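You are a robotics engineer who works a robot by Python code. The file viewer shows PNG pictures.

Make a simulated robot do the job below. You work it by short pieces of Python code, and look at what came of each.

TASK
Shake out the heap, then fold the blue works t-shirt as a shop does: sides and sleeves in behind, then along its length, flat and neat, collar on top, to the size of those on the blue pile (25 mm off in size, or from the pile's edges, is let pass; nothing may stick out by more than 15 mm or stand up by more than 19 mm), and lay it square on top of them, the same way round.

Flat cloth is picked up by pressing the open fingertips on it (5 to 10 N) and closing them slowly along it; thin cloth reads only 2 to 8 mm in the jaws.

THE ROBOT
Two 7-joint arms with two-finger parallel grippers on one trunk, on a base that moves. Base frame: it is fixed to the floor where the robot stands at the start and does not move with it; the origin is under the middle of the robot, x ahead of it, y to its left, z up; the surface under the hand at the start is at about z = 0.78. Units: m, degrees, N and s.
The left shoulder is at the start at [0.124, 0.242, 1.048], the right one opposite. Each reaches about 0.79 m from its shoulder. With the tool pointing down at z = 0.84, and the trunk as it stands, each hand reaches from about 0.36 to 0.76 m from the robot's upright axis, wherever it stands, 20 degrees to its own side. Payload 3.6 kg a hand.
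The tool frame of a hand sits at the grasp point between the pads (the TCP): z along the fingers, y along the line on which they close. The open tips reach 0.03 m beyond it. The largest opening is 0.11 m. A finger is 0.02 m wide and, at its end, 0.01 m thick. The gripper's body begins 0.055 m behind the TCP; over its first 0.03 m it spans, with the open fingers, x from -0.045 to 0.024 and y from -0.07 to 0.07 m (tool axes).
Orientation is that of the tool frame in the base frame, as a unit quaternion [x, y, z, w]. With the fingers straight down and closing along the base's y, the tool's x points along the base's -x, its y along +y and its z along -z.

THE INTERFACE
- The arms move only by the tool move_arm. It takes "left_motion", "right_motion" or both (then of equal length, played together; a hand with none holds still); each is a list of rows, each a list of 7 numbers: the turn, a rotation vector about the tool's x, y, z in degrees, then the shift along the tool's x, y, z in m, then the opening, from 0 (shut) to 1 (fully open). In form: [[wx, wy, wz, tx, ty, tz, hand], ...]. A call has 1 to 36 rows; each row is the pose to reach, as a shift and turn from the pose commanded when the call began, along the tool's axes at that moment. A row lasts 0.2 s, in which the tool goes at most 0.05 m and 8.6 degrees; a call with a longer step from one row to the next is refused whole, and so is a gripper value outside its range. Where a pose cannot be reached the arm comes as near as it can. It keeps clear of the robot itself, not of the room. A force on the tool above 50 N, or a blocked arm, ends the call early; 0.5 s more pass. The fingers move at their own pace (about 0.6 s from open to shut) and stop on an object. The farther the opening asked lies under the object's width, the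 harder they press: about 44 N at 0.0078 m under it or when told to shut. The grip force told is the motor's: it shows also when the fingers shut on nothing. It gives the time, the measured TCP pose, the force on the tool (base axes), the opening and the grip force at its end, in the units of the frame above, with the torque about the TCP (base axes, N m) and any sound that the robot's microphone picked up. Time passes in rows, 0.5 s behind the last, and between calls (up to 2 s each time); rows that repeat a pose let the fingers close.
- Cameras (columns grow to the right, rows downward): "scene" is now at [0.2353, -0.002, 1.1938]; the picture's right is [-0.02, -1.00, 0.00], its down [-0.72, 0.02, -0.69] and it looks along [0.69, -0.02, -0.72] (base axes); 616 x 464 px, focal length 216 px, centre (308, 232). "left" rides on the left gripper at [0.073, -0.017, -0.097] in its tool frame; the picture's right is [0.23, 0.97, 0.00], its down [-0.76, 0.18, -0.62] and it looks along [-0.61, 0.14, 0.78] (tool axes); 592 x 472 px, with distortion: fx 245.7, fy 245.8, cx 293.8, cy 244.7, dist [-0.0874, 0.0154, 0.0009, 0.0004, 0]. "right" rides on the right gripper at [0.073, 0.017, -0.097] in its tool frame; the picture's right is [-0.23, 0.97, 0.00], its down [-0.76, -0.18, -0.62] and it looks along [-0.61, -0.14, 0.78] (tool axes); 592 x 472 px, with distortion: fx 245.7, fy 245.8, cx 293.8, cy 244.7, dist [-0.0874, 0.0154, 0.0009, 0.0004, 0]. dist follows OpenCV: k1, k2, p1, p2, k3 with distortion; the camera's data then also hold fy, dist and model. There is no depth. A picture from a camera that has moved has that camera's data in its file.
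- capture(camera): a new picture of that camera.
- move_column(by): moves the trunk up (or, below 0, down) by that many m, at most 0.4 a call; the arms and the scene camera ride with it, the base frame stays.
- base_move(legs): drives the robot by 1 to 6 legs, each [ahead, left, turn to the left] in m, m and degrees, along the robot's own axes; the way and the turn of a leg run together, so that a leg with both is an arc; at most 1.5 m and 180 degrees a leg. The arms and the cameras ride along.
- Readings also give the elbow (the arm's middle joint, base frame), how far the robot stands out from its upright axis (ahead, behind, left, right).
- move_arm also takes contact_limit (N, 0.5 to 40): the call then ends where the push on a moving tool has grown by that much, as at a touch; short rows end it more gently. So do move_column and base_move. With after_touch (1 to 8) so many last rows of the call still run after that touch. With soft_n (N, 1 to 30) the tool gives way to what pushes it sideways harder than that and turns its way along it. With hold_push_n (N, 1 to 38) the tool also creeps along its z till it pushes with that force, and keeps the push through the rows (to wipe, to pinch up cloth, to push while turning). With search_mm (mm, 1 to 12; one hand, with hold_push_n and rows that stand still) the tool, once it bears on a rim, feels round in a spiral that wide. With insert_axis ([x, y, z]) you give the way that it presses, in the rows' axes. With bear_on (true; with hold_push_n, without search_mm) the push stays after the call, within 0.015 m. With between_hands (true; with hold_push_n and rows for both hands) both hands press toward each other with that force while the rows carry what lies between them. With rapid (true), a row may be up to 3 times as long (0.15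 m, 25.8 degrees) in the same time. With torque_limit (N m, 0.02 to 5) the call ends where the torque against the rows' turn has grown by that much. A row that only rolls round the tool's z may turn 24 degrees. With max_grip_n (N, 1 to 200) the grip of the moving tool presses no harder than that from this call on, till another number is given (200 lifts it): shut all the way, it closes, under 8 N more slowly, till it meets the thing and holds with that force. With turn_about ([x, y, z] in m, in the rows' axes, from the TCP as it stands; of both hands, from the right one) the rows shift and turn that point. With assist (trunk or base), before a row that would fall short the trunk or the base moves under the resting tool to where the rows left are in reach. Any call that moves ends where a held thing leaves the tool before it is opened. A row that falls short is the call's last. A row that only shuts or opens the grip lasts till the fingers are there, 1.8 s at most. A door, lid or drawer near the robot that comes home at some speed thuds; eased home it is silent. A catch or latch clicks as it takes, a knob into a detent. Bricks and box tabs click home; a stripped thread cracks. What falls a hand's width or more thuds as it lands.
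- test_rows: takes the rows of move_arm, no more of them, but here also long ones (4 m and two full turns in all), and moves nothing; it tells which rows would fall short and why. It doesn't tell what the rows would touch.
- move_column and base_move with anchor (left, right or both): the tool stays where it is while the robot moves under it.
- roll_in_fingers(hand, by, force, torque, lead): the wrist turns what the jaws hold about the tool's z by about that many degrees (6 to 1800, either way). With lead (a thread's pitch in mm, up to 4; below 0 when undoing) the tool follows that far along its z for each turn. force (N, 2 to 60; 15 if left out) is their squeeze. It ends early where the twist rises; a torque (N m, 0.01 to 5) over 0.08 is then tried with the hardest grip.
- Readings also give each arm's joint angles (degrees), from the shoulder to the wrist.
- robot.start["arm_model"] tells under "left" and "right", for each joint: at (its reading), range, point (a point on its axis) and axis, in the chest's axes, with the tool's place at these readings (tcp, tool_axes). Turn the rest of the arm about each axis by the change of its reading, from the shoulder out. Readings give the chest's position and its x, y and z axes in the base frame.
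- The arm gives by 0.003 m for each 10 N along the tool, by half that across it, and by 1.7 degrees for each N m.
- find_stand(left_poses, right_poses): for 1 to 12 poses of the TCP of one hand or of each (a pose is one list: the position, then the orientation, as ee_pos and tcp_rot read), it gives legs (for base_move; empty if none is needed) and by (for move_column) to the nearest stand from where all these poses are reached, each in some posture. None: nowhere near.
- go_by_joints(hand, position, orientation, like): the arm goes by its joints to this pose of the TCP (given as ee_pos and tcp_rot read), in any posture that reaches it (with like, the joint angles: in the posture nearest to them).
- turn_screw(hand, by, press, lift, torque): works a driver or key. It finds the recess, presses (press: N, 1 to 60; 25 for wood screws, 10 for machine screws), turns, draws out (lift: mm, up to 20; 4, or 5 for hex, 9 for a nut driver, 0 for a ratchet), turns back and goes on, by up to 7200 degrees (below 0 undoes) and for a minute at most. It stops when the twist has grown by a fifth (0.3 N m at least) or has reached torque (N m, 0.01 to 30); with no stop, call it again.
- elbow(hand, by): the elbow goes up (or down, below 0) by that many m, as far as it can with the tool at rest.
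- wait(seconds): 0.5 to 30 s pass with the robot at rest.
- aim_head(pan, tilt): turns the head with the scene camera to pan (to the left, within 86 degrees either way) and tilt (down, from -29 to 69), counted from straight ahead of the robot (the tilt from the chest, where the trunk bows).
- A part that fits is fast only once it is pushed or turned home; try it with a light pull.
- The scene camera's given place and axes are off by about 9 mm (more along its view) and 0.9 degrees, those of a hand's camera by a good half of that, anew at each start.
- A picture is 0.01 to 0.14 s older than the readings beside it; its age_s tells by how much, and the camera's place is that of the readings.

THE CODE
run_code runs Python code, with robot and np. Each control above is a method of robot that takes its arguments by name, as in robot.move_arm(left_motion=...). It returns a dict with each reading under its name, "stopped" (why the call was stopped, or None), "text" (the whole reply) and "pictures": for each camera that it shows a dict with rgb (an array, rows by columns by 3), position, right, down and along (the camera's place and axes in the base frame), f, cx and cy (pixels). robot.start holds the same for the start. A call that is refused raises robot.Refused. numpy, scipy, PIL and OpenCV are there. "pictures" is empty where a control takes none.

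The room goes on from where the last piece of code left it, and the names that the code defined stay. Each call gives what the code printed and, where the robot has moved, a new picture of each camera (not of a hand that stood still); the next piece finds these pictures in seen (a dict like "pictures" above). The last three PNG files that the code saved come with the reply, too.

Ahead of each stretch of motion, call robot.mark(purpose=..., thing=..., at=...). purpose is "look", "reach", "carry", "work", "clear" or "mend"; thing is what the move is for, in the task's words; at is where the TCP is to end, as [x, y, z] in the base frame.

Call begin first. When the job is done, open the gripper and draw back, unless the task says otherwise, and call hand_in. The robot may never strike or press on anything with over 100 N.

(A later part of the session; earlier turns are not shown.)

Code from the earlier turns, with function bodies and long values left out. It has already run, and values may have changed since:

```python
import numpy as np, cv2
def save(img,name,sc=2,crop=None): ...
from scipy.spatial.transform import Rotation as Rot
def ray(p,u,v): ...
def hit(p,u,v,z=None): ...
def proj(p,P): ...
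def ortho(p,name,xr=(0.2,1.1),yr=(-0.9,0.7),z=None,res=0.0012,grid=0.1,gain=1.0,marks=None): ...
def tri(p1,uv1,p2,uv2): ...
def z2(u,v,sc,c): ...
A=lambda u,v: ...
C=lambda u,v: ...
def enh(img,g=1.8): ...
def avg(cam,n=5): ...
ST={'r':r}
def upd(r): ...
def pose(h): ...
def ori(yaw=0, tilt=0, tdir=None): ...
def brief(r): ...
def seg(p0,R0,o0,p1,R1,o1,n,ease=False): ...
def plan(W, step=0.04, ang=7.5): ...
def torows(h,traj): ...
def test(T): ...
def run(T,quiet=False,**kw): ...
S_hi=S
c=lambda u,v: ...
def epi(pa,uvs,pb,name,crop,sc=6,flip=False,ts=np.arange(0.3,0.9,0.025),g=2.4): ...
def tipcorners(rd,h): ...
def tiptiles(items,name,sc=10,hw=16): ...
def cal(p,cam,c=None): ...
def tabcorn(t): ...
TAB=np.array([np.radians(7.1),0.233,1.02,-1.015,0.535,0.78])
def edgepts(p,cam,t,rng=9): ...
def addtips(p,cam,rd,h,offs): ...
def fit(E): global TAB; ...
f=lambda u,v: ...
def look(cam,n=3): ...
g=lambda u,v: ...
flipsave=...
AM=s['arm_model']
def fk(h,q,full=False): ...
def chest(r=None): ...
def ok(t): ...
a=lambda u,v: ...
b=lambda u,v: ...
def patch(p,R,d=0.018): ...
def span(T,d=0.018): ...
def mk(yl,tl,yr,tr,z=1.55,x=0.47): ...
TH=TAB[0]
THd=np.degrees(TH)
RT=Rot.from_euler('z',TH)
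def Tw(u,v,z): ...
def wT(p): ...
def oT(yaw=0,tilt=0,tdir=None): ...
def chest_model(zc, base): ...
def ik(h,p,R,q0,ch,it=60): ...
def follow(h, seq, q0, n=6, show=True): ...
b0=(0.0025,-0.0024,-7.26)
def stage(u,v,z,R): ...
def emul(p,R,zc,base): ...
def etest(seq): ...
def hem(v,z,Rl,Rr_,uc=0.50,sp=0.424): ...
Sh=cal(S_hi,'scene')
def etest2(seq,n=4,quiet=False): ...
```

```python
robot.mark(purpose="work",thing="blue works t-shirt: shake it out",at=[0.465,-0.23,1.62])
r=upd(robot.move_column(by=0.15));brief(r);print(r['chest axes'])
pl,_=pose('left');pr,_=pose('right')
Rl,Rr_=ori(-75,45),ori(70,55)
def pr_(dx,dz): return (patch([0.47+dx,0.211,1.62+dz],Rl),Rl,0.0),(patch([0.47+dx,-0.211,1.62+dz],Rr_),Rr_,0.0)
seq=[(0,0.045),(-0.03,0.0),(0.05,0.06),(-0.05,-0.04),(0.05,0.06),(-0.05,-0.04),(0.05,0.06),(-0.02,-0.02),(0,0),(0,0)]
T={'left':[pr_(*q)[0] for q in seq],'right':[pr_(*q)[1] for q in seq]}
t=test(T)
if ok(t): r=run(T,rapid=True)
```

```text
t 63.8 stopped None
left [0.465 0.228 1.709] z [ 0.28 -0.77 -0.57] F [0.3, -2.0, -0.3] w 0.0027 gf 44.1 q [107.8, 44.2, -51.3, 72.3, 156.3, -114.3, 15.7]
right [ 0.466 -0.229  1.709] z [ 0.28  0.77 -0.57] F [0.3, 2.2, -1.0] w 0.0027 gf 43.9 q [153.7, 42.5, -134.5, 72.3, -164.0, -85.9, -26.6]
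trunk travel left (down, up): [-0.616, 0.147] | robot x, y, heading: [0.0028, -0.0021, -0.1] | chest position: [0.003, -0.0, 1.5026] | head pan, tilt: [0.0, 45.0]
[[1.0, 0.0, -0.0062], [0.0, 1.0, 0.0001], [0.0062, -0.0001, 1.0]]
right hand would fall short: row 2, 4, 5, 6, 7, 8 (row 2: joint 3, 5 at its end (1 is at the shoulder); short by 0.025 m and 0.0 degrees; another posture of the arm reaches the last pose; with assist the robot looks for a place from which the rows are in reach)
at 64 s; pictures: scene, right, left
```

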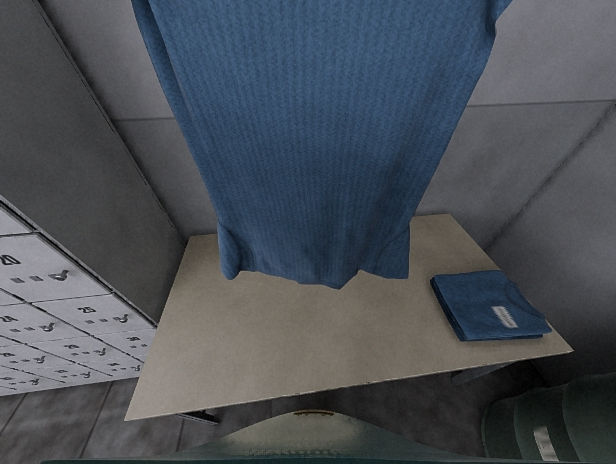

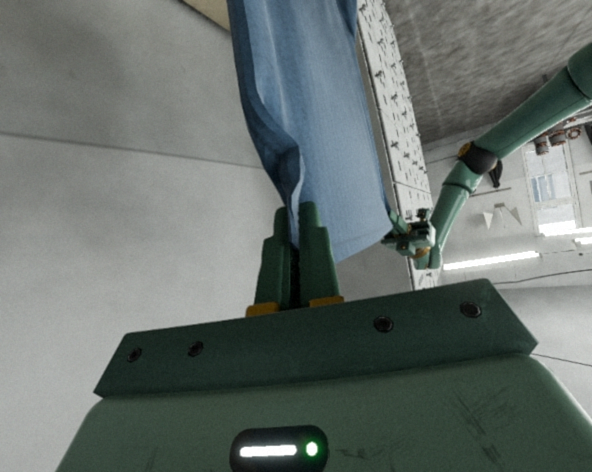

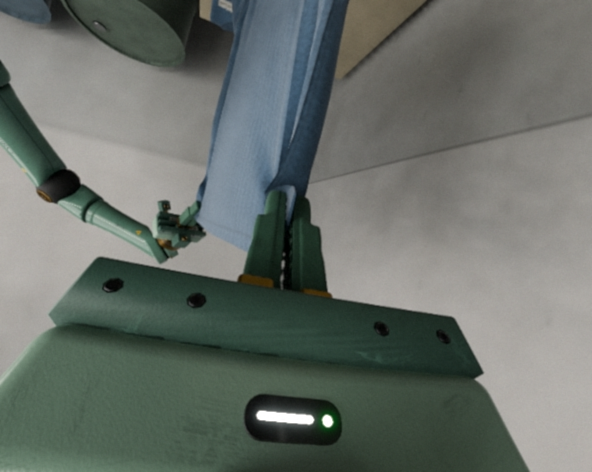

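```python
def shakeT(Rl,Rr_,z0=1.60,x0=0.48):
    f_=lambda dx,dz:((patch([x0+dx,0.211,z0+dz],Rl),Rl,0.0),(patch([x0+dx,-0.211,z0+dz],Rr_),Rr_,0.0))
    T=plan({'left':[f_(0,0)[0]],'right':[f_(0,0)[1]]})
    seq=[(0.05,0.06),(-0.04,-0.04),(0.05,0.06),(-0.04,-0.04),(0.05,0.06),(-0.02,-0.02),(0,0),(0,0)]
    T['left']+=[f_(*q)[0] for q in seq];T['right']+=[f_(*q)[1] for q in seq];return T
for Rl,Rr_ in[(ori(-75,55),ori(70,75)),(ori(-75,55),ori(60,85)),(ori(-75,55),ori(80,80)),(ori(-75,55),ori(40,80))]:
    T=shakeT(Rl,Rr_);print(span(T).max());t=test(T)
```

```text
0.42677475240924717
right hand would fall short: row 5, 7 (row 5: joint 3, 5 at its end (1 is at the shoulder); short by 0.005 m and 0.0 degrees; another posture of the arm reaches the last pose; with assist the robot looks for a place from which the rows are in reach)
0.42759902489152635
right hand would fall short: row 7, 9 (row 7: joint 3, 5 at its end (1 is at the shoulder); short by 0.008 m and 0.0 degrees; another posture of the arm reaches the last pose; with assist the robot looks for a place from which the rows are in reach)
0.427292923503515
every row is in reach
0.4277378036593541
right hand would fall short: row 2, 3, 4, 5, 6, 7, 8, 9, 10, 11, 12, 13, 14 (row 2: joint 3, 5 at its end (1 is at the shoulder); short by 0.013 m and 5.0 degrees; another posture of the arm reaches the last pose; with assist the robot looks for a place from which the rows are in reach)
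at 65 s; pictures: scene
```

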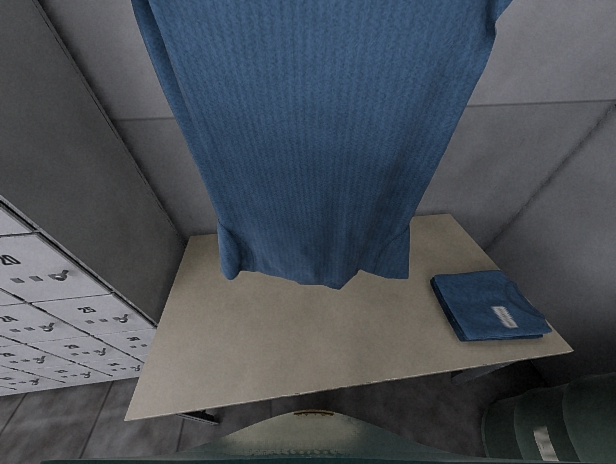

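```python
for Rl,Rr_ in[(ori(-85,50),ori(90,55)),(ori(-80,55),ori(88,68)),(ori(-75,55),ori(80,80))]:
    T=shakeT(Rl,Rr_);t=test(T)
    if ok(t): r=run(T,rapid=True);break
S=look('scene',1);save(enh(S['rgb'],2.0),'a.png',4,crop=(170,120,470,360))
```

```text
every row is in reach
t 71.2 stopped None
left [0.477 0.225 1.613] z [ 0.06 -0.77 -0.64] F [-0.3, -0.9, -0.3] w 0.0027 gf 43.6 q [89.9, 39.1, -37.2, 73.1, 160.7, -131.5, 11.8]
right [ 0.478 -0.225  1.612] z [ 0.    0.82 -0.57] F [0.5, 1.5, -0.7] w 0.0027 gf 44.2 q [138.9, 42.3, -133.1, 70.0, -154.3, -96.8, -45.8]
left joints allow a turn about the tool's z of: [200.0, -170.0] | right joints allow a turn about the tool's z of: [220.0, -130.0] | trunk travel left (down, up): [-0.616, 0.147] | robot x, y, heading: [0.0028, -0.0021, -0.1] | chest position: [0.0019, -0.0001, 1.5021] | head pan, tilt: [0.0, 45.0]
at 72 s; pictures: scene, right, left, a.png
```

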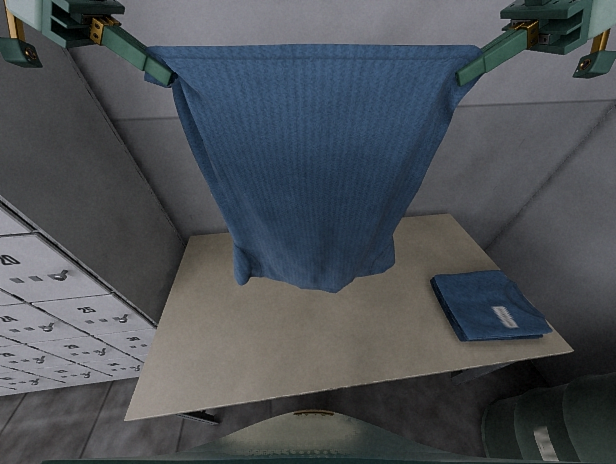

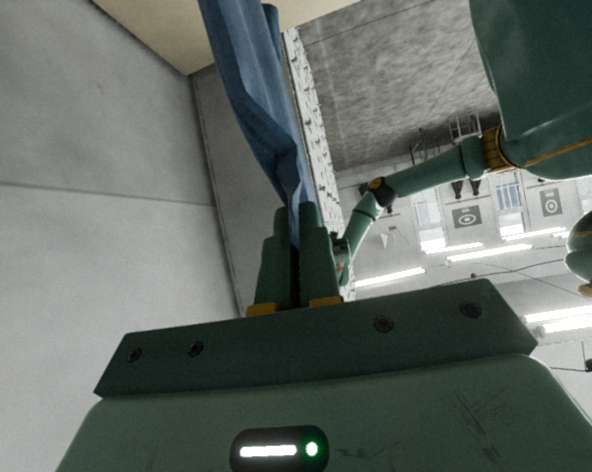

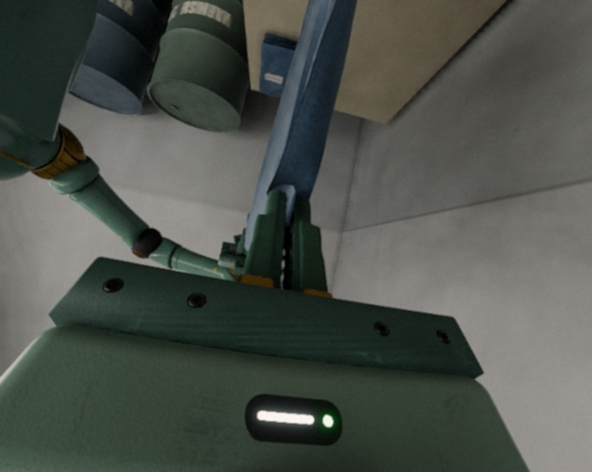

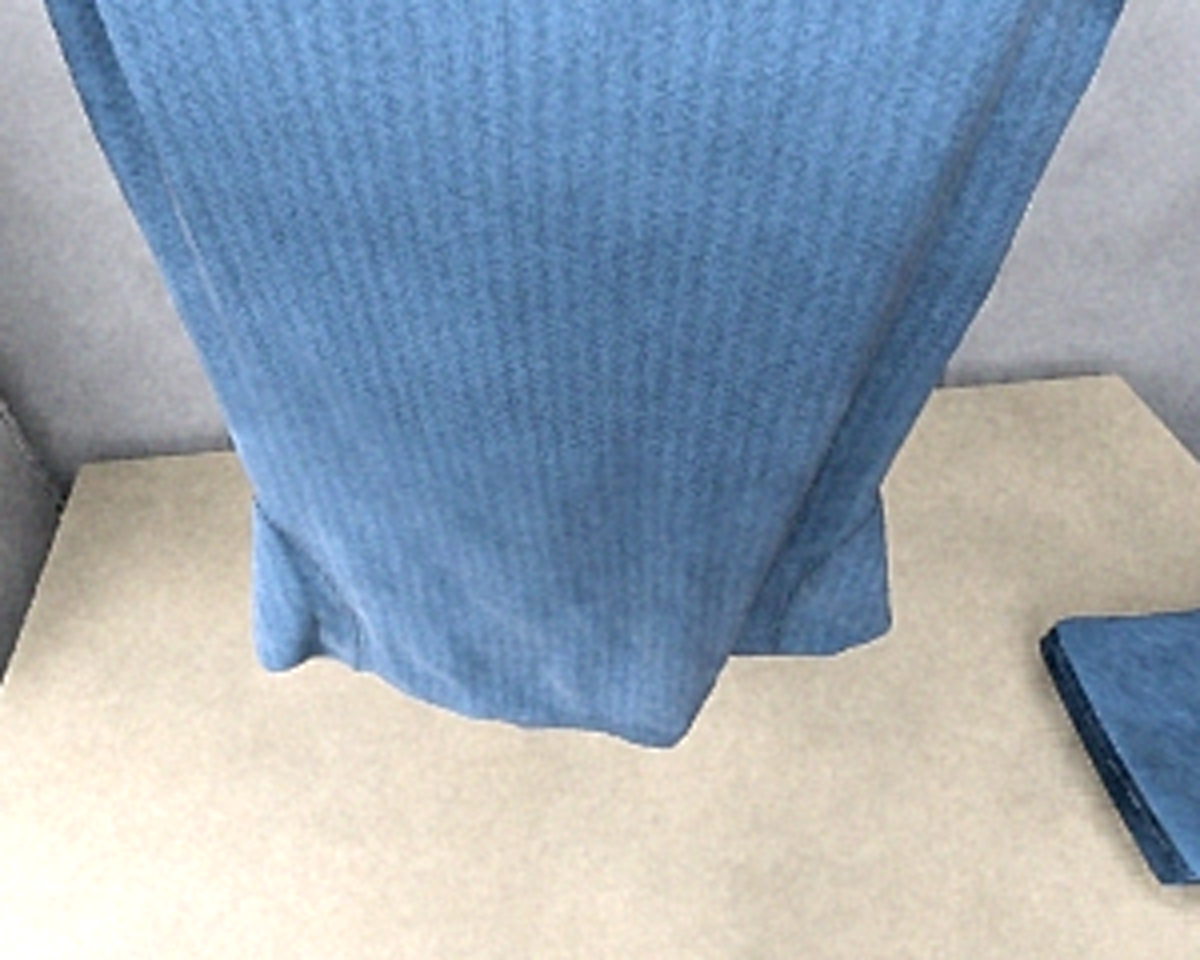

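```python
def chest_model(zc,base):
    x=np.interp(zc,[0.887,1.053,1.353,1.503,1.65],[0.156,0.1057,0.015,0.002,0.0]);b=np.interp(zc,[0.887,1.053,1.353,1.503,1.65],[25,17,2.3,0.35,0])
    Rb=RT*Rot.from_euler('z',base[2],degrees=True)
    return Tw(base[0],base[1],0)+Rb.apply([x,0,zc]),(Rb*Rot.from_euler('y',b,degrees=True)).as_matrix()
def hemc(c,yaw,z,Rl,Rr_,sp=0.424):
    d=np.array([np.cos(np.radians(yaw)),np.sin(np.radians(yaw))])*sp/2
    return {'left':(patch(Tw(c[0]+d[0],c[1]+d[1],z),Rl),Rl),'right':(patch(Tw(c[0]-d[0],c[1]-d[1],z),Rr_),Rr_)}
hd=-50;B=(-0.03,0.32,hd)
for Rm,Rr0,Rr1 in[(oT(35,85),oT(10,30),oT(0,25,20)),(oT(35,85),oT(0,15),oT(0,20,40)),(oT(35,85),oT(20,45),oT(5,30,20)),(oT(45,50),oT(25,30),oT(10,25,20))]:
    Rl0,Rl1,Rl2=oT(-160,45,-30),oT(-160,55,-35),oT(-160,38,-25)
    etest2([(1.5,B,hemc((0.40,0.07),20,1.53,oT(-145,35,-80),Rm)),(1.5,B,hem(0.21,1.48,Rl0,Rr0)),(1.5,B,hem(0.0,1.24,Rl1,Rr1)),(1.1,B,hem(0.0,0.84,Rl1,Rr1)),(1.1,B,hem(0.0,0.80,Rl2,Rr1))])
```

```text
right hand would fall short: row 8, 11, 12, 13, 14, 15, 16, 17, 18, 19, 20 (row 8: joint 1, 5 at its end; short by 0.011 m and 3.0 degrees; another posture of the arm reaches the last pose)
    right hand would fall short: row 8, 11, 12, 13, 14, 15, 16, 17, 18, 19, 20 (row 8: the arm would meet the robot's body; short by 0.013 m and 4.0 degrees; another posture of the arm reaches the last pose)
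    right hand would fall short: row 12, 13, 14 (row 12: joint 3, 5 at its end; short by 0.048 m and 4.0 degrees; another posture of the arm reaches the last pose)
    right hand would fall short: row 11, 12, 13, 14, 15, 16, 17, 18, 19, 20 (row 11: joint 3, 5 at its end; short by 0.006 m and 0.0 degrees; another posture of the arm reaches the last pose)
at 75 s; pictures: scene
```

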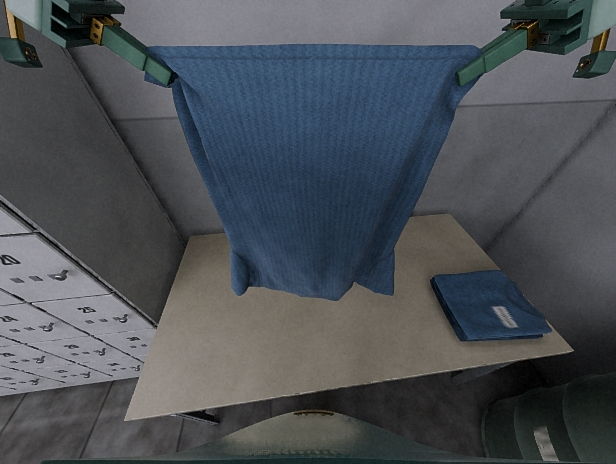

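```python
Rl0,Rl1,Rl2=oT(-160,45,-30),oT(-160,55,-35),oT(-160,38,-25)
for Ra,Rb_ in[(oT(45,80),oT(-5,75)),(oT(45,95),oT(-15,90)),(oT(45,70),oT(-15,65)),(oT(30,100),oT(-25,85))]:
  for Rr0,Rr1 in[(oT(-5,30),oT(0,25,10))]:
    etest2([(1.5,B,hemc((0.36,0.02),30,1.52,oT(-140,35,-90),Ra)),(1.5,B,hemc((0.45,0.12),12,1.50,oT(-150,35,-60),Rb_)),(1.5,B,hem(0.21,1.48,Rl0,Rr0)),(1.5,B,hem(0.0,1.24,Rl1,Rr1)),(1.1,B,hem(0.0,0.84,Rl1,Rr1)),(1.1,B,hem(0.0,0.80,Rl2,Rr1))],n=5)
```

```text
right hand would fall short: row 10, 11 (row 10: joint 5 at its end; short by 0.025 m and 7.0 degrees; another posture of the arm reaches the last pose)
    right hand would fall short: row 9, 10, 11, 12, 13, 14, 15, 16, 17 (row 9: joint 5 at its end; short by 0.024 m and 7.0 degrees; another posture of the arm reaches the last pose)
    every row is in reach
    right hand would fall short: row 8, 9, 10, 11, 12, 13, 14, 15, 16, 17, 18 (row 8: joint 4, 5 at its end; short by 0.013 m and 4.0 degrees; another posture of the arm reaches the last pose)
at 78 s; pictures: scene
```

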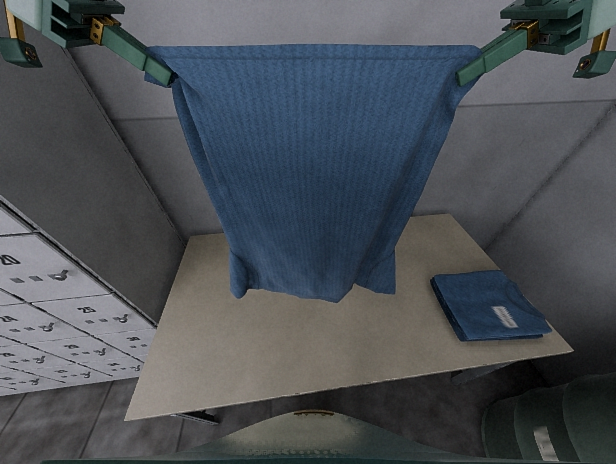

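```python
def basepose():
    x,y,h=ST['r']['robot x, y, heading'];q=wT([x,y,0]);return np.array([q[0],q[1],h-THd])
def leg(tg):
    b=basepose();d=np.array(tg[:2])-b[:2];th=tg[2]-b[2];a=np.radians(b[2]+th/2)
    k=1/np.sinc(th/360.)
    return [float(k*(d[0]*np.cos(a)+d[1]*np.sin(a))),float(k*(-d[0]*np.sin(a)+d[1]*np.cos(a))),float(th)]
robot.mark(purpose="carry",thing="blue works t-shirt: to lay it face down along the table",at=Tw(0.29,0.21,1.49).tolist())
lg=leg(B);print(lg)
r=upd(robot.base_move(legs=[lg]));brief(r);print(basepose())
def W(*ws): return {h:[(w[h][0],w[h][1],0.0) for w in ws] for h in('left','right')}
T=plan(W(hemc((0.36,0.02),30,1.54,oT(-140,35,-90),oT(45,70)),hemc((0.45,0.12),12,1.52,oT(-150,35,-60),oT(-15,65)),hem(0.21,1.49,Rl0,oT(-5,30))),step=0.03,ang=7)
print(span(T).max(),span(T).min(),len(T['left']));t=test(T)
```

```text
[-0.18735406037816899, 0.27372685611453856, -42.73738627511508]
t 81.0 stopped None
left [0.433 0.158 1.612] z [-0.48 -0.6  -0.64] F [-0.3, -0.8, -0.4] w 0.0027 gf 44.1 q [89.9, 39.1, -37.2, 72.9, 160.7, -131.5, 11.7]
right [ 0.127 -0.171  1.611] z [ 0.55  0.6  -0.57] F [1.0, 1.0, -1.2] w 0.0027 gf 44.4 q [138.8, 42.3, -133.0, 70.0, -154.2, -97.0, -45.8]
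trunk travel left (down, up): [-0.615, 0.148] | robot x, y, heading: [-0.0726, 0.3255, -43.0] | chest position: [-0.0685, 0.3182, 1.5019] | head pan, tilt: [0.0, 45.0]
[-3.14482089e-02  3.32012078e-01 -5.01626137e+01]
0.4240000000000001 0.41665236449172516 21
every row is in reach
at 81 s; pictures: scene, right, left
```

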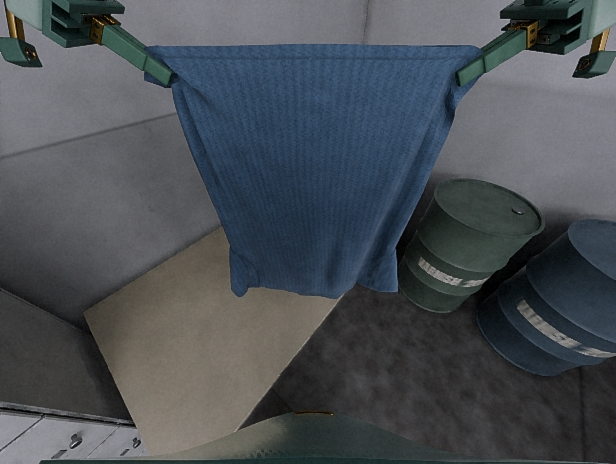

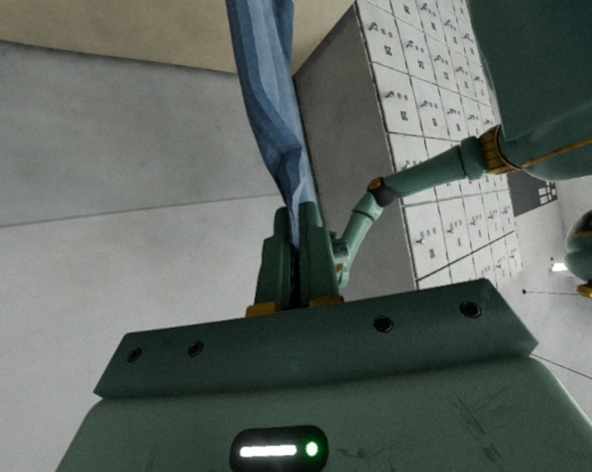

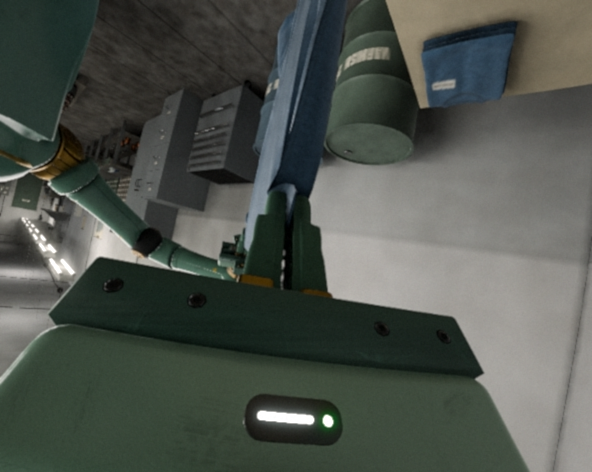

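```python
upd(robot.aim_head(pan=30,tilt=55))
r=run(T)
```

```text
t 90.9 stopped None
left [0.669 0.303 1.502] z [ 0.65 -0.27 -0.71] F [-0.2, 0.1, -0.8] w 0.0027 gf 44.4 q [63.2, 48.4, -16.0, 88.4, 78.5, -122.1, -65.8]
right [0.251 0.245 1.506] z [ 0.5   0.02 -0.87] F [0.0, 0.0, -1.1] w 0.0027 gf 44.1 q [142.9, -5.6, -99.6, 101.1, -82.6, 62.0, -135.7]
left joints allow a turn about the tool's z of: [100.0, -290.0] | right joints allow a turn about the tool's z of: [330.0, -30.0] | trunk travel left (down, up): [-0.615, 0.148] | robot x, y, heading: [-0.0726, 0.3253, -43.0] | chest position: [-0.0684, 0.3175, 1.5019] | head pan, tilt: [30.0, 54.9]
at 91 s; pictures: scene, right, left
```

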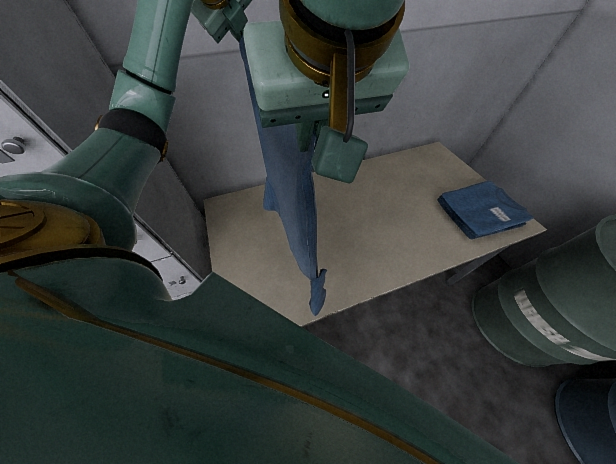

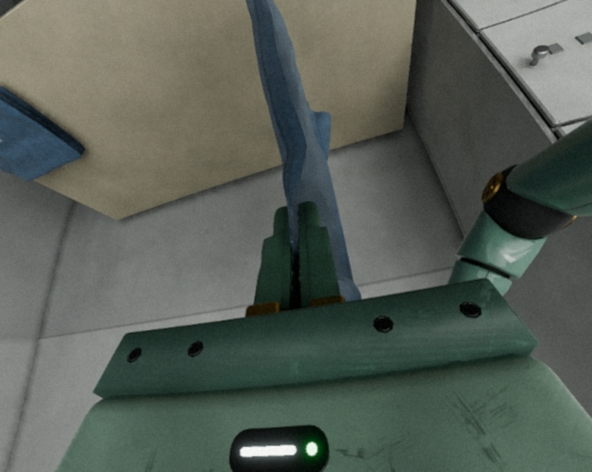

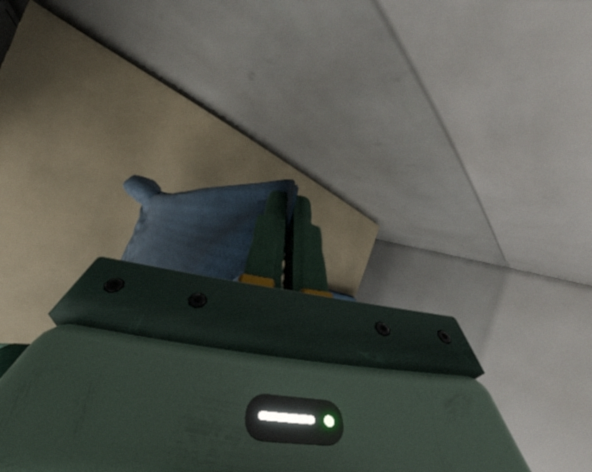

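```python
S=look('scene');L=look('left');Rr=look('right')
save(enh(S['rgb'],2.0),'a.png',5,crop=(220,130,400,340));save(enh(L['rgb'],2.0),'b.png',5,crop=(90,140,330,300))
Rr1=oT(0,22,10)
T=plan(W(hem(0.20,1.43,Rl0,oT(-3,27)),hem(0.12,1.36,oT(-160,50,-33),Rr1),hem(0.0,1.26,Rl1,Rr1)),step=0.025)
test(T)
```

```text
every row is in reach
at 97 s; pictures: scene, a.png, b.png
```

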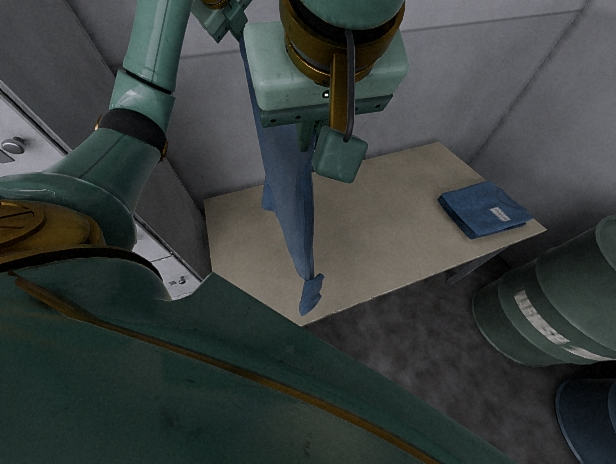

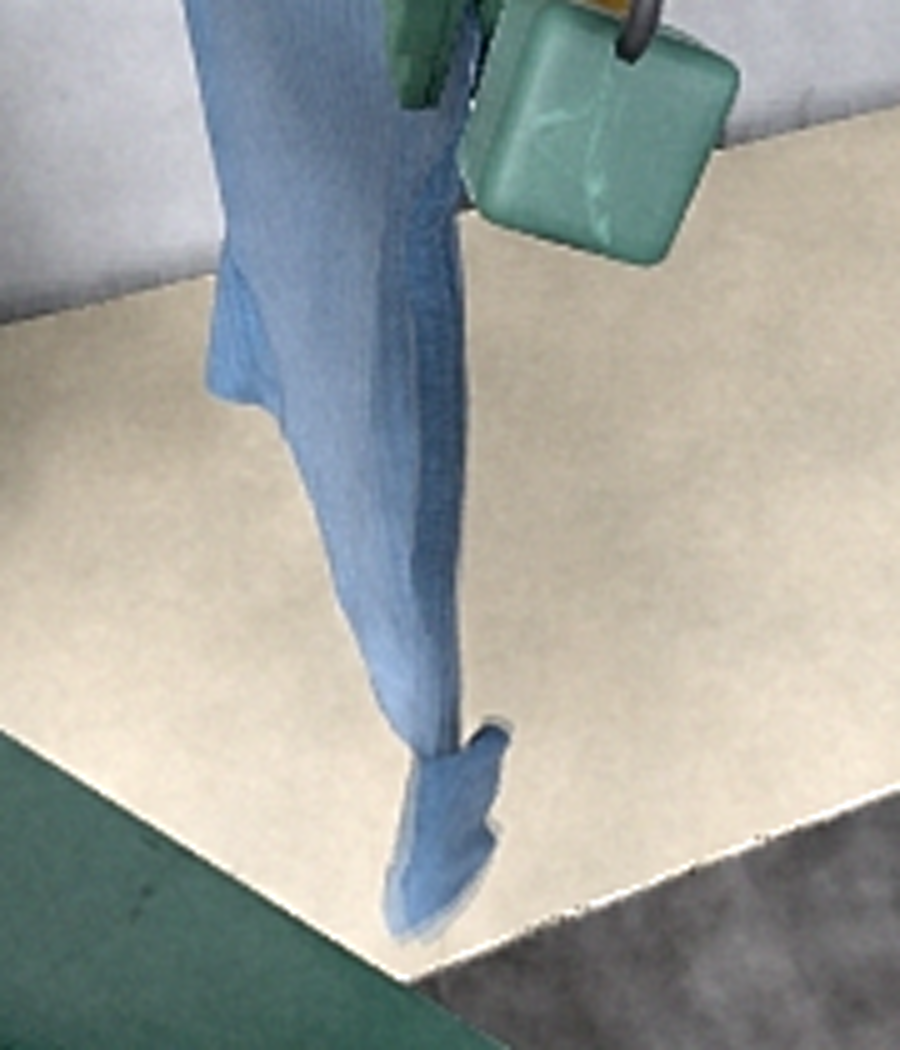

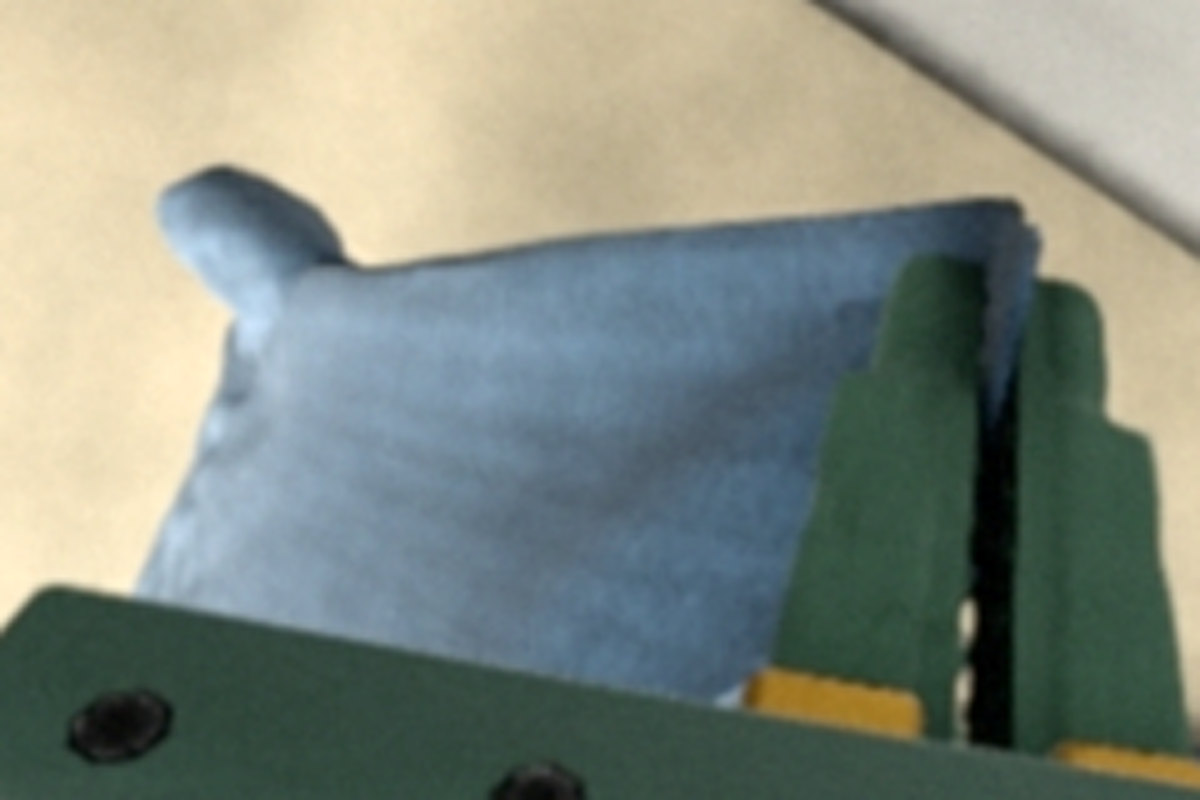

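```python
robot.mark(purpose="carry",thing="blue works t-shirt: lay it face down on the table",at=Tw(0.29,-0.46,0.81).tolist())
r=run(T)
def strafe(dv,du=0,**kw):
    b=basepose();return upd(robot.base_move(legs=[leg([b[0]+du,b[1]+dv,b[2]])],**kw))
r=strafe(-0.12);brief(r)
```

```text
t 100.4 stopped None
left [0.692 0.094 1.27 ] z [ 0.72 -0.38 -0.58] F [-0.1, 0.2, -0.5] w 0.0027 gf 44.1 q [54.8, 23.4, -32.0, 56.4, 28.7, -60.2, -75.3]
right [0.28  0.032 1.276] z [ 0.35  0.11 -0.93] F [0.0, 0.1, -1.1] w 0.0027 gf 43.6 q [110.8, 8.7, -125.0, 95.0, -89.3, 43.9, -161.8]
left joints allow a turn about the tool's z of: [120.0, -360.0] | right joints allow a turn about the tool's z of: [350.0, -10.0] | trunk travel left (down, up): [-0.615, 0.148] | robot x, y, heading: [-0.0726, 0.3253, -43.0] | chest position: [-0.0682, 0.3166, 1.5014] | head pan, tilt: [30.0, 54.9]
t 102.5 stopped None
left [ 0.705 -0.024  1.27 ] z [ 0.72 -0.38 -0.58] F [-0.2, -0.1, -0.5] w 0.0027 gf 43.9 q [54.7, 23.4, -31.9, 56.5, 28.8, -60.3, -75.3]
right [ 0.293 -0.086  1.276] z [ 0.36  0.11 -0.93] F [0.5, 0.2, -0.8] w 0.0027 gf 43.5 q [110.7, 8.8, -124.9, 95.1, -89.3, 43.7, -161.6]
trunk travel left (down, up): [-0.615, 0.149] | robot x, y, heading: [-0.0593, 0.2009, -43.1] | chest position: [-0.0552, 0.1987, 1.5013] | head pan, tilt: [30.0, 54.9]
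at 103 s; pictures: scene, right, left
```

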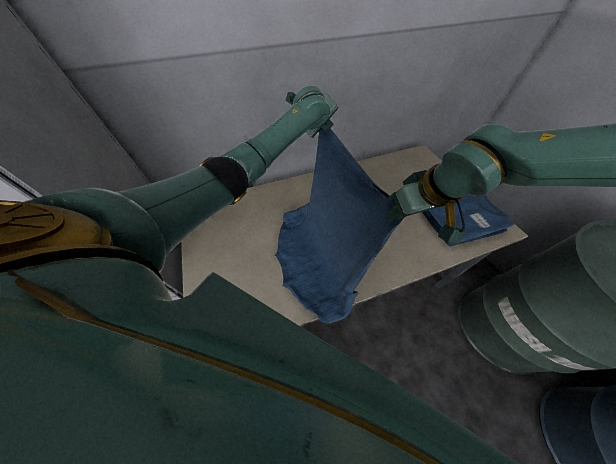

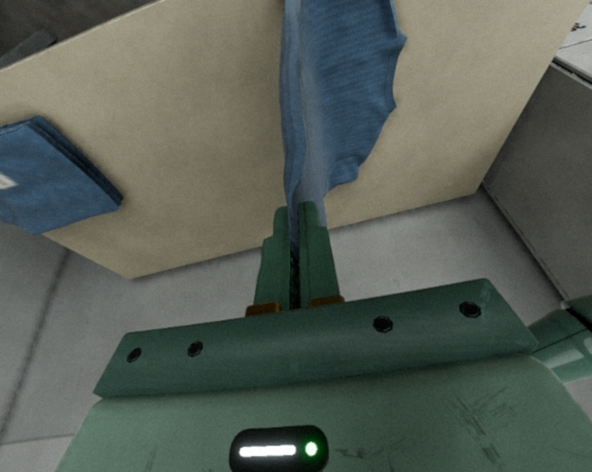

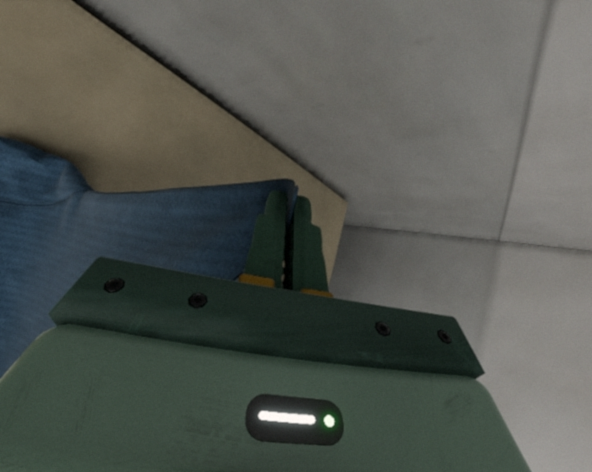

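```python
def toT(p):
    q=dict(p)
    for k in('position','right','down','along'): q[k]=wT(p[k])
    return q
def oth(p,name,ur=(0.12,0.95),vr=(-0.6,0.42),z=0.783,res=0.0009,gain=1.7,grid=0.05,marks=None): return ortho(toT(p),name,xr=ur,yr=vr,z=z,res=res,gain=gain,grid=grid,marks=marks)
r=upd(robot.move_column(by=-0.16));brief(r)
if not r['stopped']:
    r=strafe(-0.17);brief(r)
if not r['stopped']:
    r=upd(robot.move_column(by=-0.17));brief(r)
S=look('scene',2);oth(S,'a.png');print(basepose(),wT(pose('left')[0]),wT(pose('right')[0]))
```

```text
t 106.8 stopped None
left [ 0.704 -0.024  1.112] z [ 0.72 -0.38 -0.57] F [0.0, -0.1, -0.2] w 0.0027 gf 44.8 q [54.8, 26.7, -33.9, 63.0, 30.8, -63.5, -71.4]
right [ 0.293 -0.086  1.117] z [ 0.36  0.11 -0.93] F [0.6, -0.1, -0.6] w 0.0027 gf 44.2 q [107.8, 12.8, -117.1, 98.4, -101.2, 52.2, -158.9]
trunk travel left (down, up): [-0.455, 0.309] | robot x, y, heading: [-0.0594, 0.2011, -43.1] | chest position: [-0.046, 0.1885, 1.3412] | head pan, tilt: [30.0, 54.9]
t 109.7 stopped None
left [ 0.728 -0.194  1.11 ] z [ 0.72 -0.38 -0.58] F [0.1, 0.1, -0.3] w 0.0027 gf 44.0 q [54.8, 26.6, -33.9, 63.0, 30.8, -63.5, -71.4]
right [ 0.316 -0.256  1.116] z [ 0.36  0.11 -0.93] F [0.2, 0.1, -0.3] w 0.0027 gf 44.3 q [107.7, 12.8, -117.1, 98.5, -101.4, 52.1, -158.7]
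trunk travel left (down, up): [-0.455, 0.308] | robot x, y, heading: [-0.0354, 0.0304, -43.0] | chest position: [-0.0224, 0.0185, 1.3412] | head pan, tilt: [30.0, 54.9]
t 112.6 stopped None
left [ 0.727 -0.193  0.942] z [ 0.72 -0.38 -0.58] F [-0.1, -0.2, -0.3] w 0.0027 gf 43.6 q [54.7, 32.9, -33.3, 78.8, 33.9, -71.8, -64.3]
right [ 0.315 -0.255  0.947] z [ 0.36  0.11 -0.93] F [0.2, -0.1, 0.2] w 0.0027 gf 43.7 q [113.7, 15.0, -114.0, 108.1, -111.1, 56.4, -149.1]
trunk travel left (down, up): [-0.285, 0.478] | robot x, y, heading: [-0.0354, 0.0306, -43.0] | chest position: [0.0078, -0.0093, 1.1715] | head pan, tilt: [30.0, 54.9]
[-3.13083614e-02  3.47750846e-02 -5.01626137e+01] [ 0.69721298 -0.28173114  0.9423    ] [ 0.28077187 -0.29208765  0.9472    ]
at 113 s; pictures: scene, right, left, a.png
```

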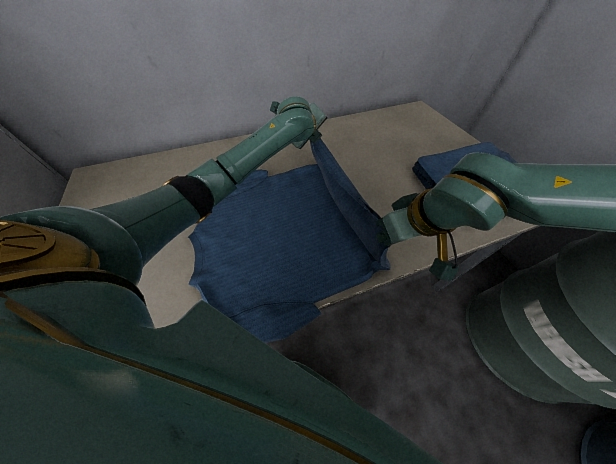

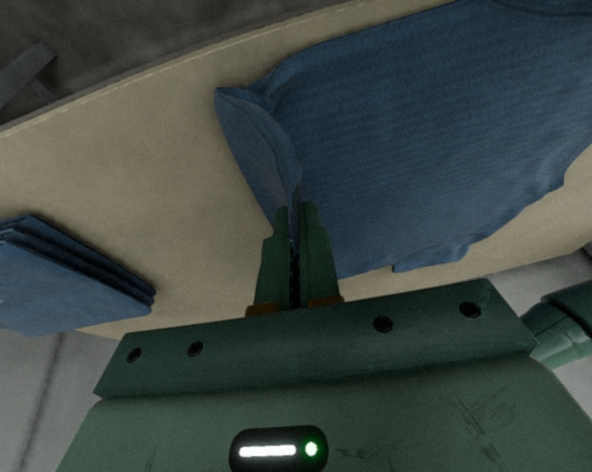

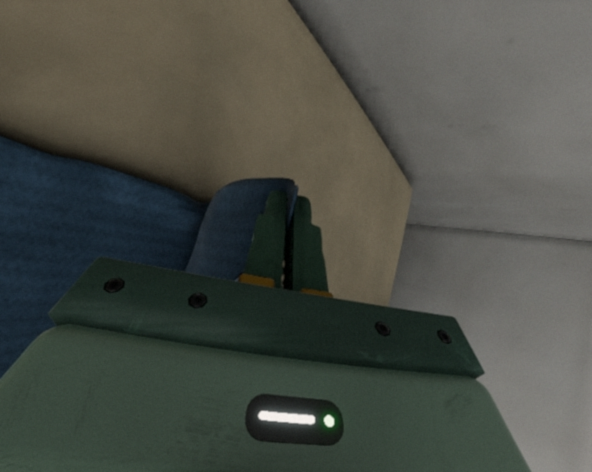

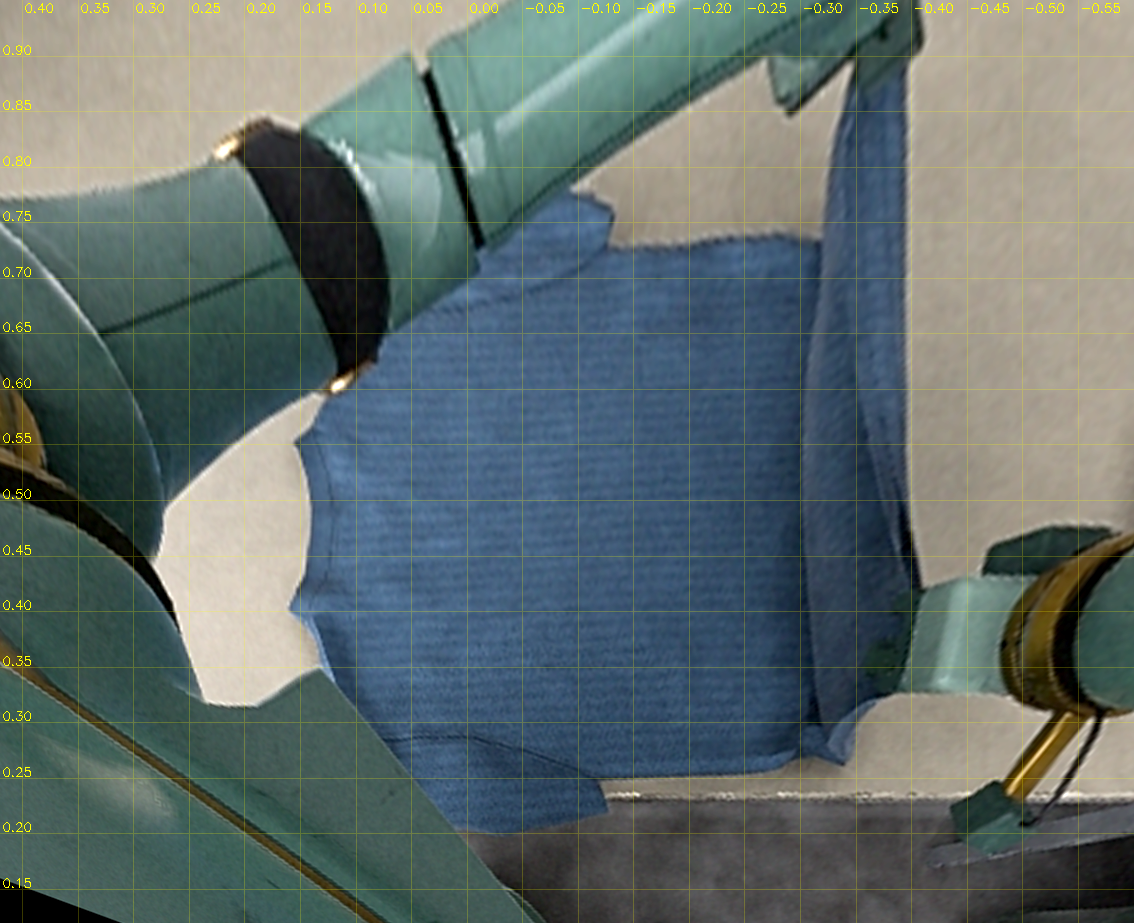

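```python
r=strafe(-0.13);brief(r)
r=upd(robot.move_column(by=-0.085));brief(r);print(basepose(),r['chest axes'])
S=look('scene',2);oth(S,'a.png',vr=(-0.7,0.3))
for Rl2 in(oT(-165,38,-20),oT(-165,45,-25)):
    T=plan(W(hem(-0.475,0.803,Rl2,oT(0,25,50),uc=0.495,sp=0.426)),step=0.015);test(T)
```

```text
t 115.8 stopped None
left [ 0.743 -0.323  0.94 ] z [ 0.72 -0.38 -0.58] F [0.0, 0.1, -0.3] w 0.0027 gf 44.4 q [54.6, 32.9, -33.3, 78.7, 33.9, -71.7, -64.3]
right [ 0.332 -0.385  0.946] z [ 0.36  0.11 -0.93] F [0.7, 0.3, -0.6] w 0.0027 gf 44.0 q [113.5, 15.0, -114.1, 108.0, -111.1, 56.3, -149.1]
trunk travel left (down, up): [-0.285, 0.478] | robot x, y, heading: [-0.0206, -0.096, -42.9] | chest position: [0.0242, -0.1389, 1.1712] | head pan, tilt: [30.0, 54.9]
t 117.6 stopped None
left [ 0.742 -0.322  0.858] z [ 0.72 -0.38 -0.58] F [0.3, 0.3, -0.3] w 0.0027 gf 44.1 q [56.1, 37.8, -33.9, 88.8, 36.6, -77.0, -58.4]
right [ 0.331 -0.384  0.862] z [ 0.36  0.11 -0.93] F [0.2, 0.4, -0.4] w 0.0027 gf 43.9 q [119.0, 15.4, -112.9, 114.7, -116.6, 58.8, -141.9]
trunk travel left (down, up): [-0.2, 0.563] | robot x, y, heading: [-0.0207, -0.0957, -42.9] | chest position: [0.0472, -0.1601, 1.0863] | head pan, tilt: [30.0, 54.9]
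[-3.24708976e-02 -9.23721863e-02 -5.00626137e+01] [[0.7077, -0.6602, -0.2517], [0.6821, 0.7312, 0.0], [0.1841, -0.1717, 0.9678]]
right hand would fall short: row 5 (row 5: joint 7 at its end (1 is at the shoulder); short by 0.01 m and 2.0 degrees; another posture of the arm reaches the last pose; with assist the robot looks for a place from which the rows are in reach)
right hand would fall short: row 5 (row 5: joint 7 at its end (1 is at the shoulder); short by 0.01 m and 2.0 degrees; another posture of the arm reaches the last pose; with assist the robot looks for a place from which the rows are in reach)
at 118 s; pictures: scene, right, left, a.png
```

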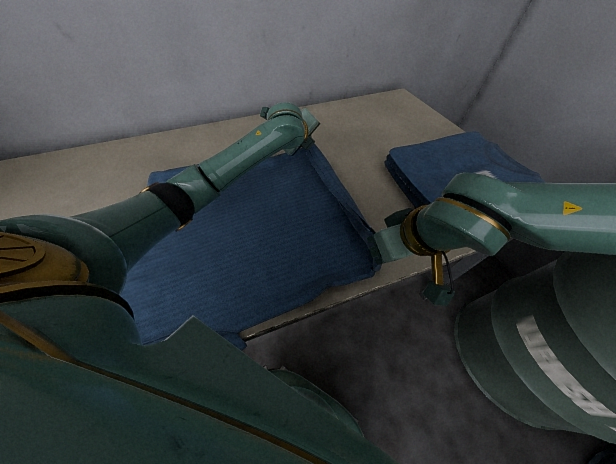

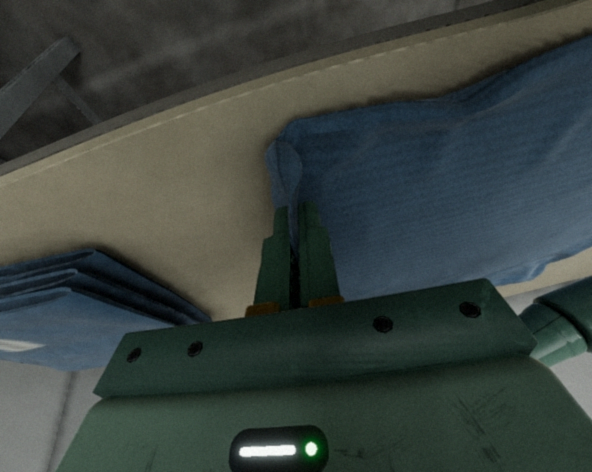

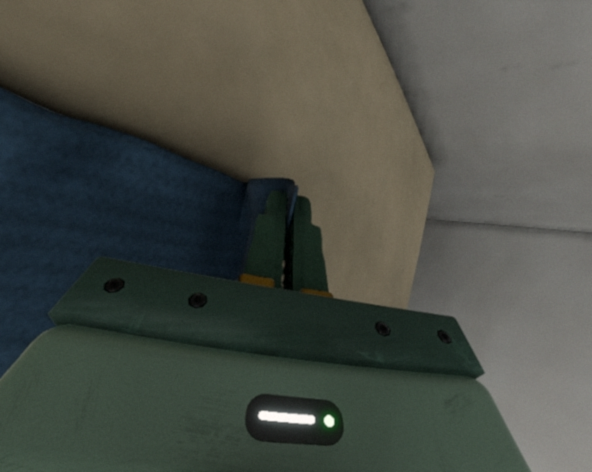

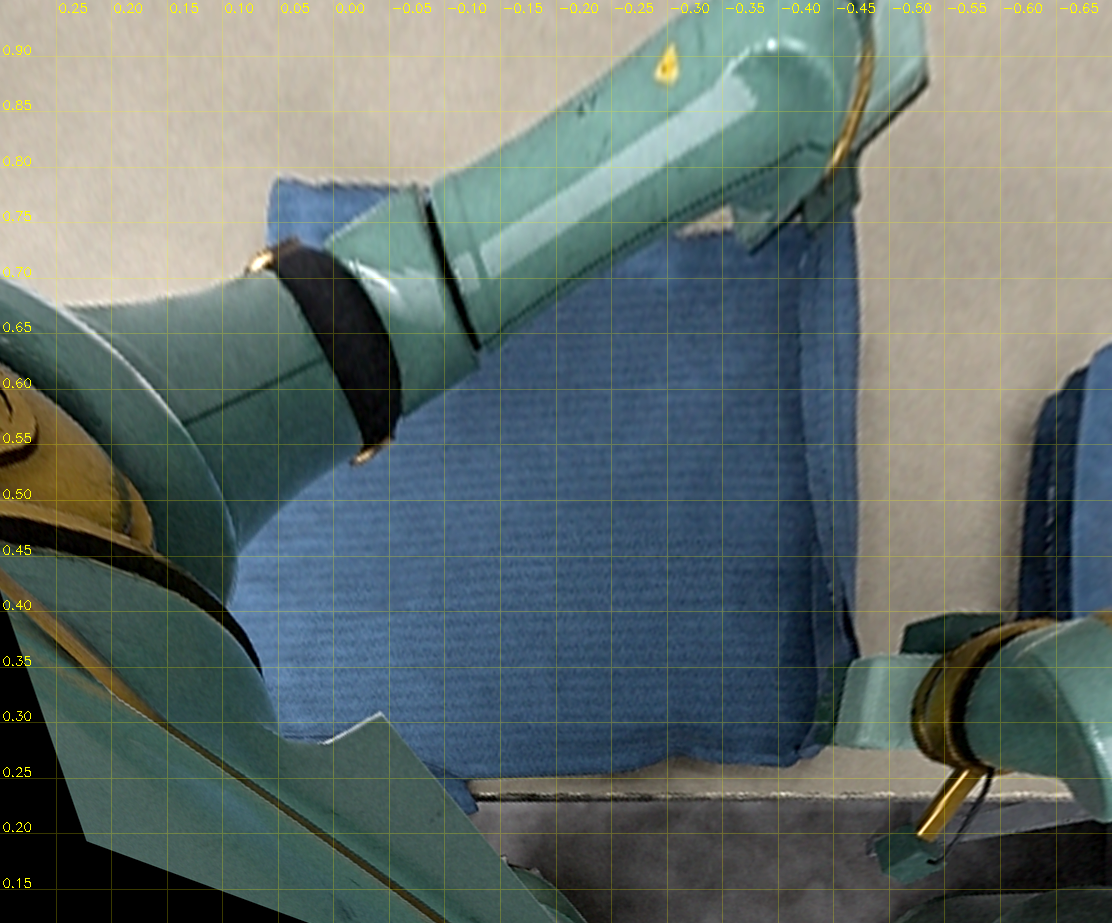

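```python
Rl2=oT(-168,38,-20);Rr2=oT(-10,16,30)
w1=hem(-0.482,0.804,Rl2,Rr2,uc=0.497,sp=0.426)
T=plan(W(w1),step=0.015)
t=test(T)
if ok(t):
    r=run(T)
    Rr=look('right',2);L=look('left',2);flipsave(Rr,'a.png',g=1.8,sc=3,crop=(100,20,500,320));flipsave(L,'b.png',g=1.8,sc=3,crop=(100,20,500,320))
```

```text
every row is in reach
t 120.0 stopped None
left [ 0.754 -0.387  0.817] z [ 0.6  -0.15 -0.78] F [0.2, 0.3, 2.0] w 0.0027 gf 43.5 q [73.8, 19.8, -42.1, 53.9, 41.5, -85.7, -72.1]
right [ 0.338 -0.446  0.821] z [ 0.22  0.17 -0.96] F [0.1, 0.4, 1.4] w 0.0027 gf 44.1 q [112.8, 19.3, -114.4, 101.2, -102.0, 59.9, -157.0]
left joints allow a turn about the tool's z of: [110.0, -300.0] | right joints allow a turn about the tool's z of: [360.0, -10.0] | trunk travel left (down, up): [-0.2, 0.563] | robot x, y, heading: [-0.0206, -0.0957, -42.9] | chest position: [0.0476, -0.1604, 1.0861] | head pan, tilt: [30.0, 54.9]
at 121 s; pictures: scene, right, left, a.png, b.png
```

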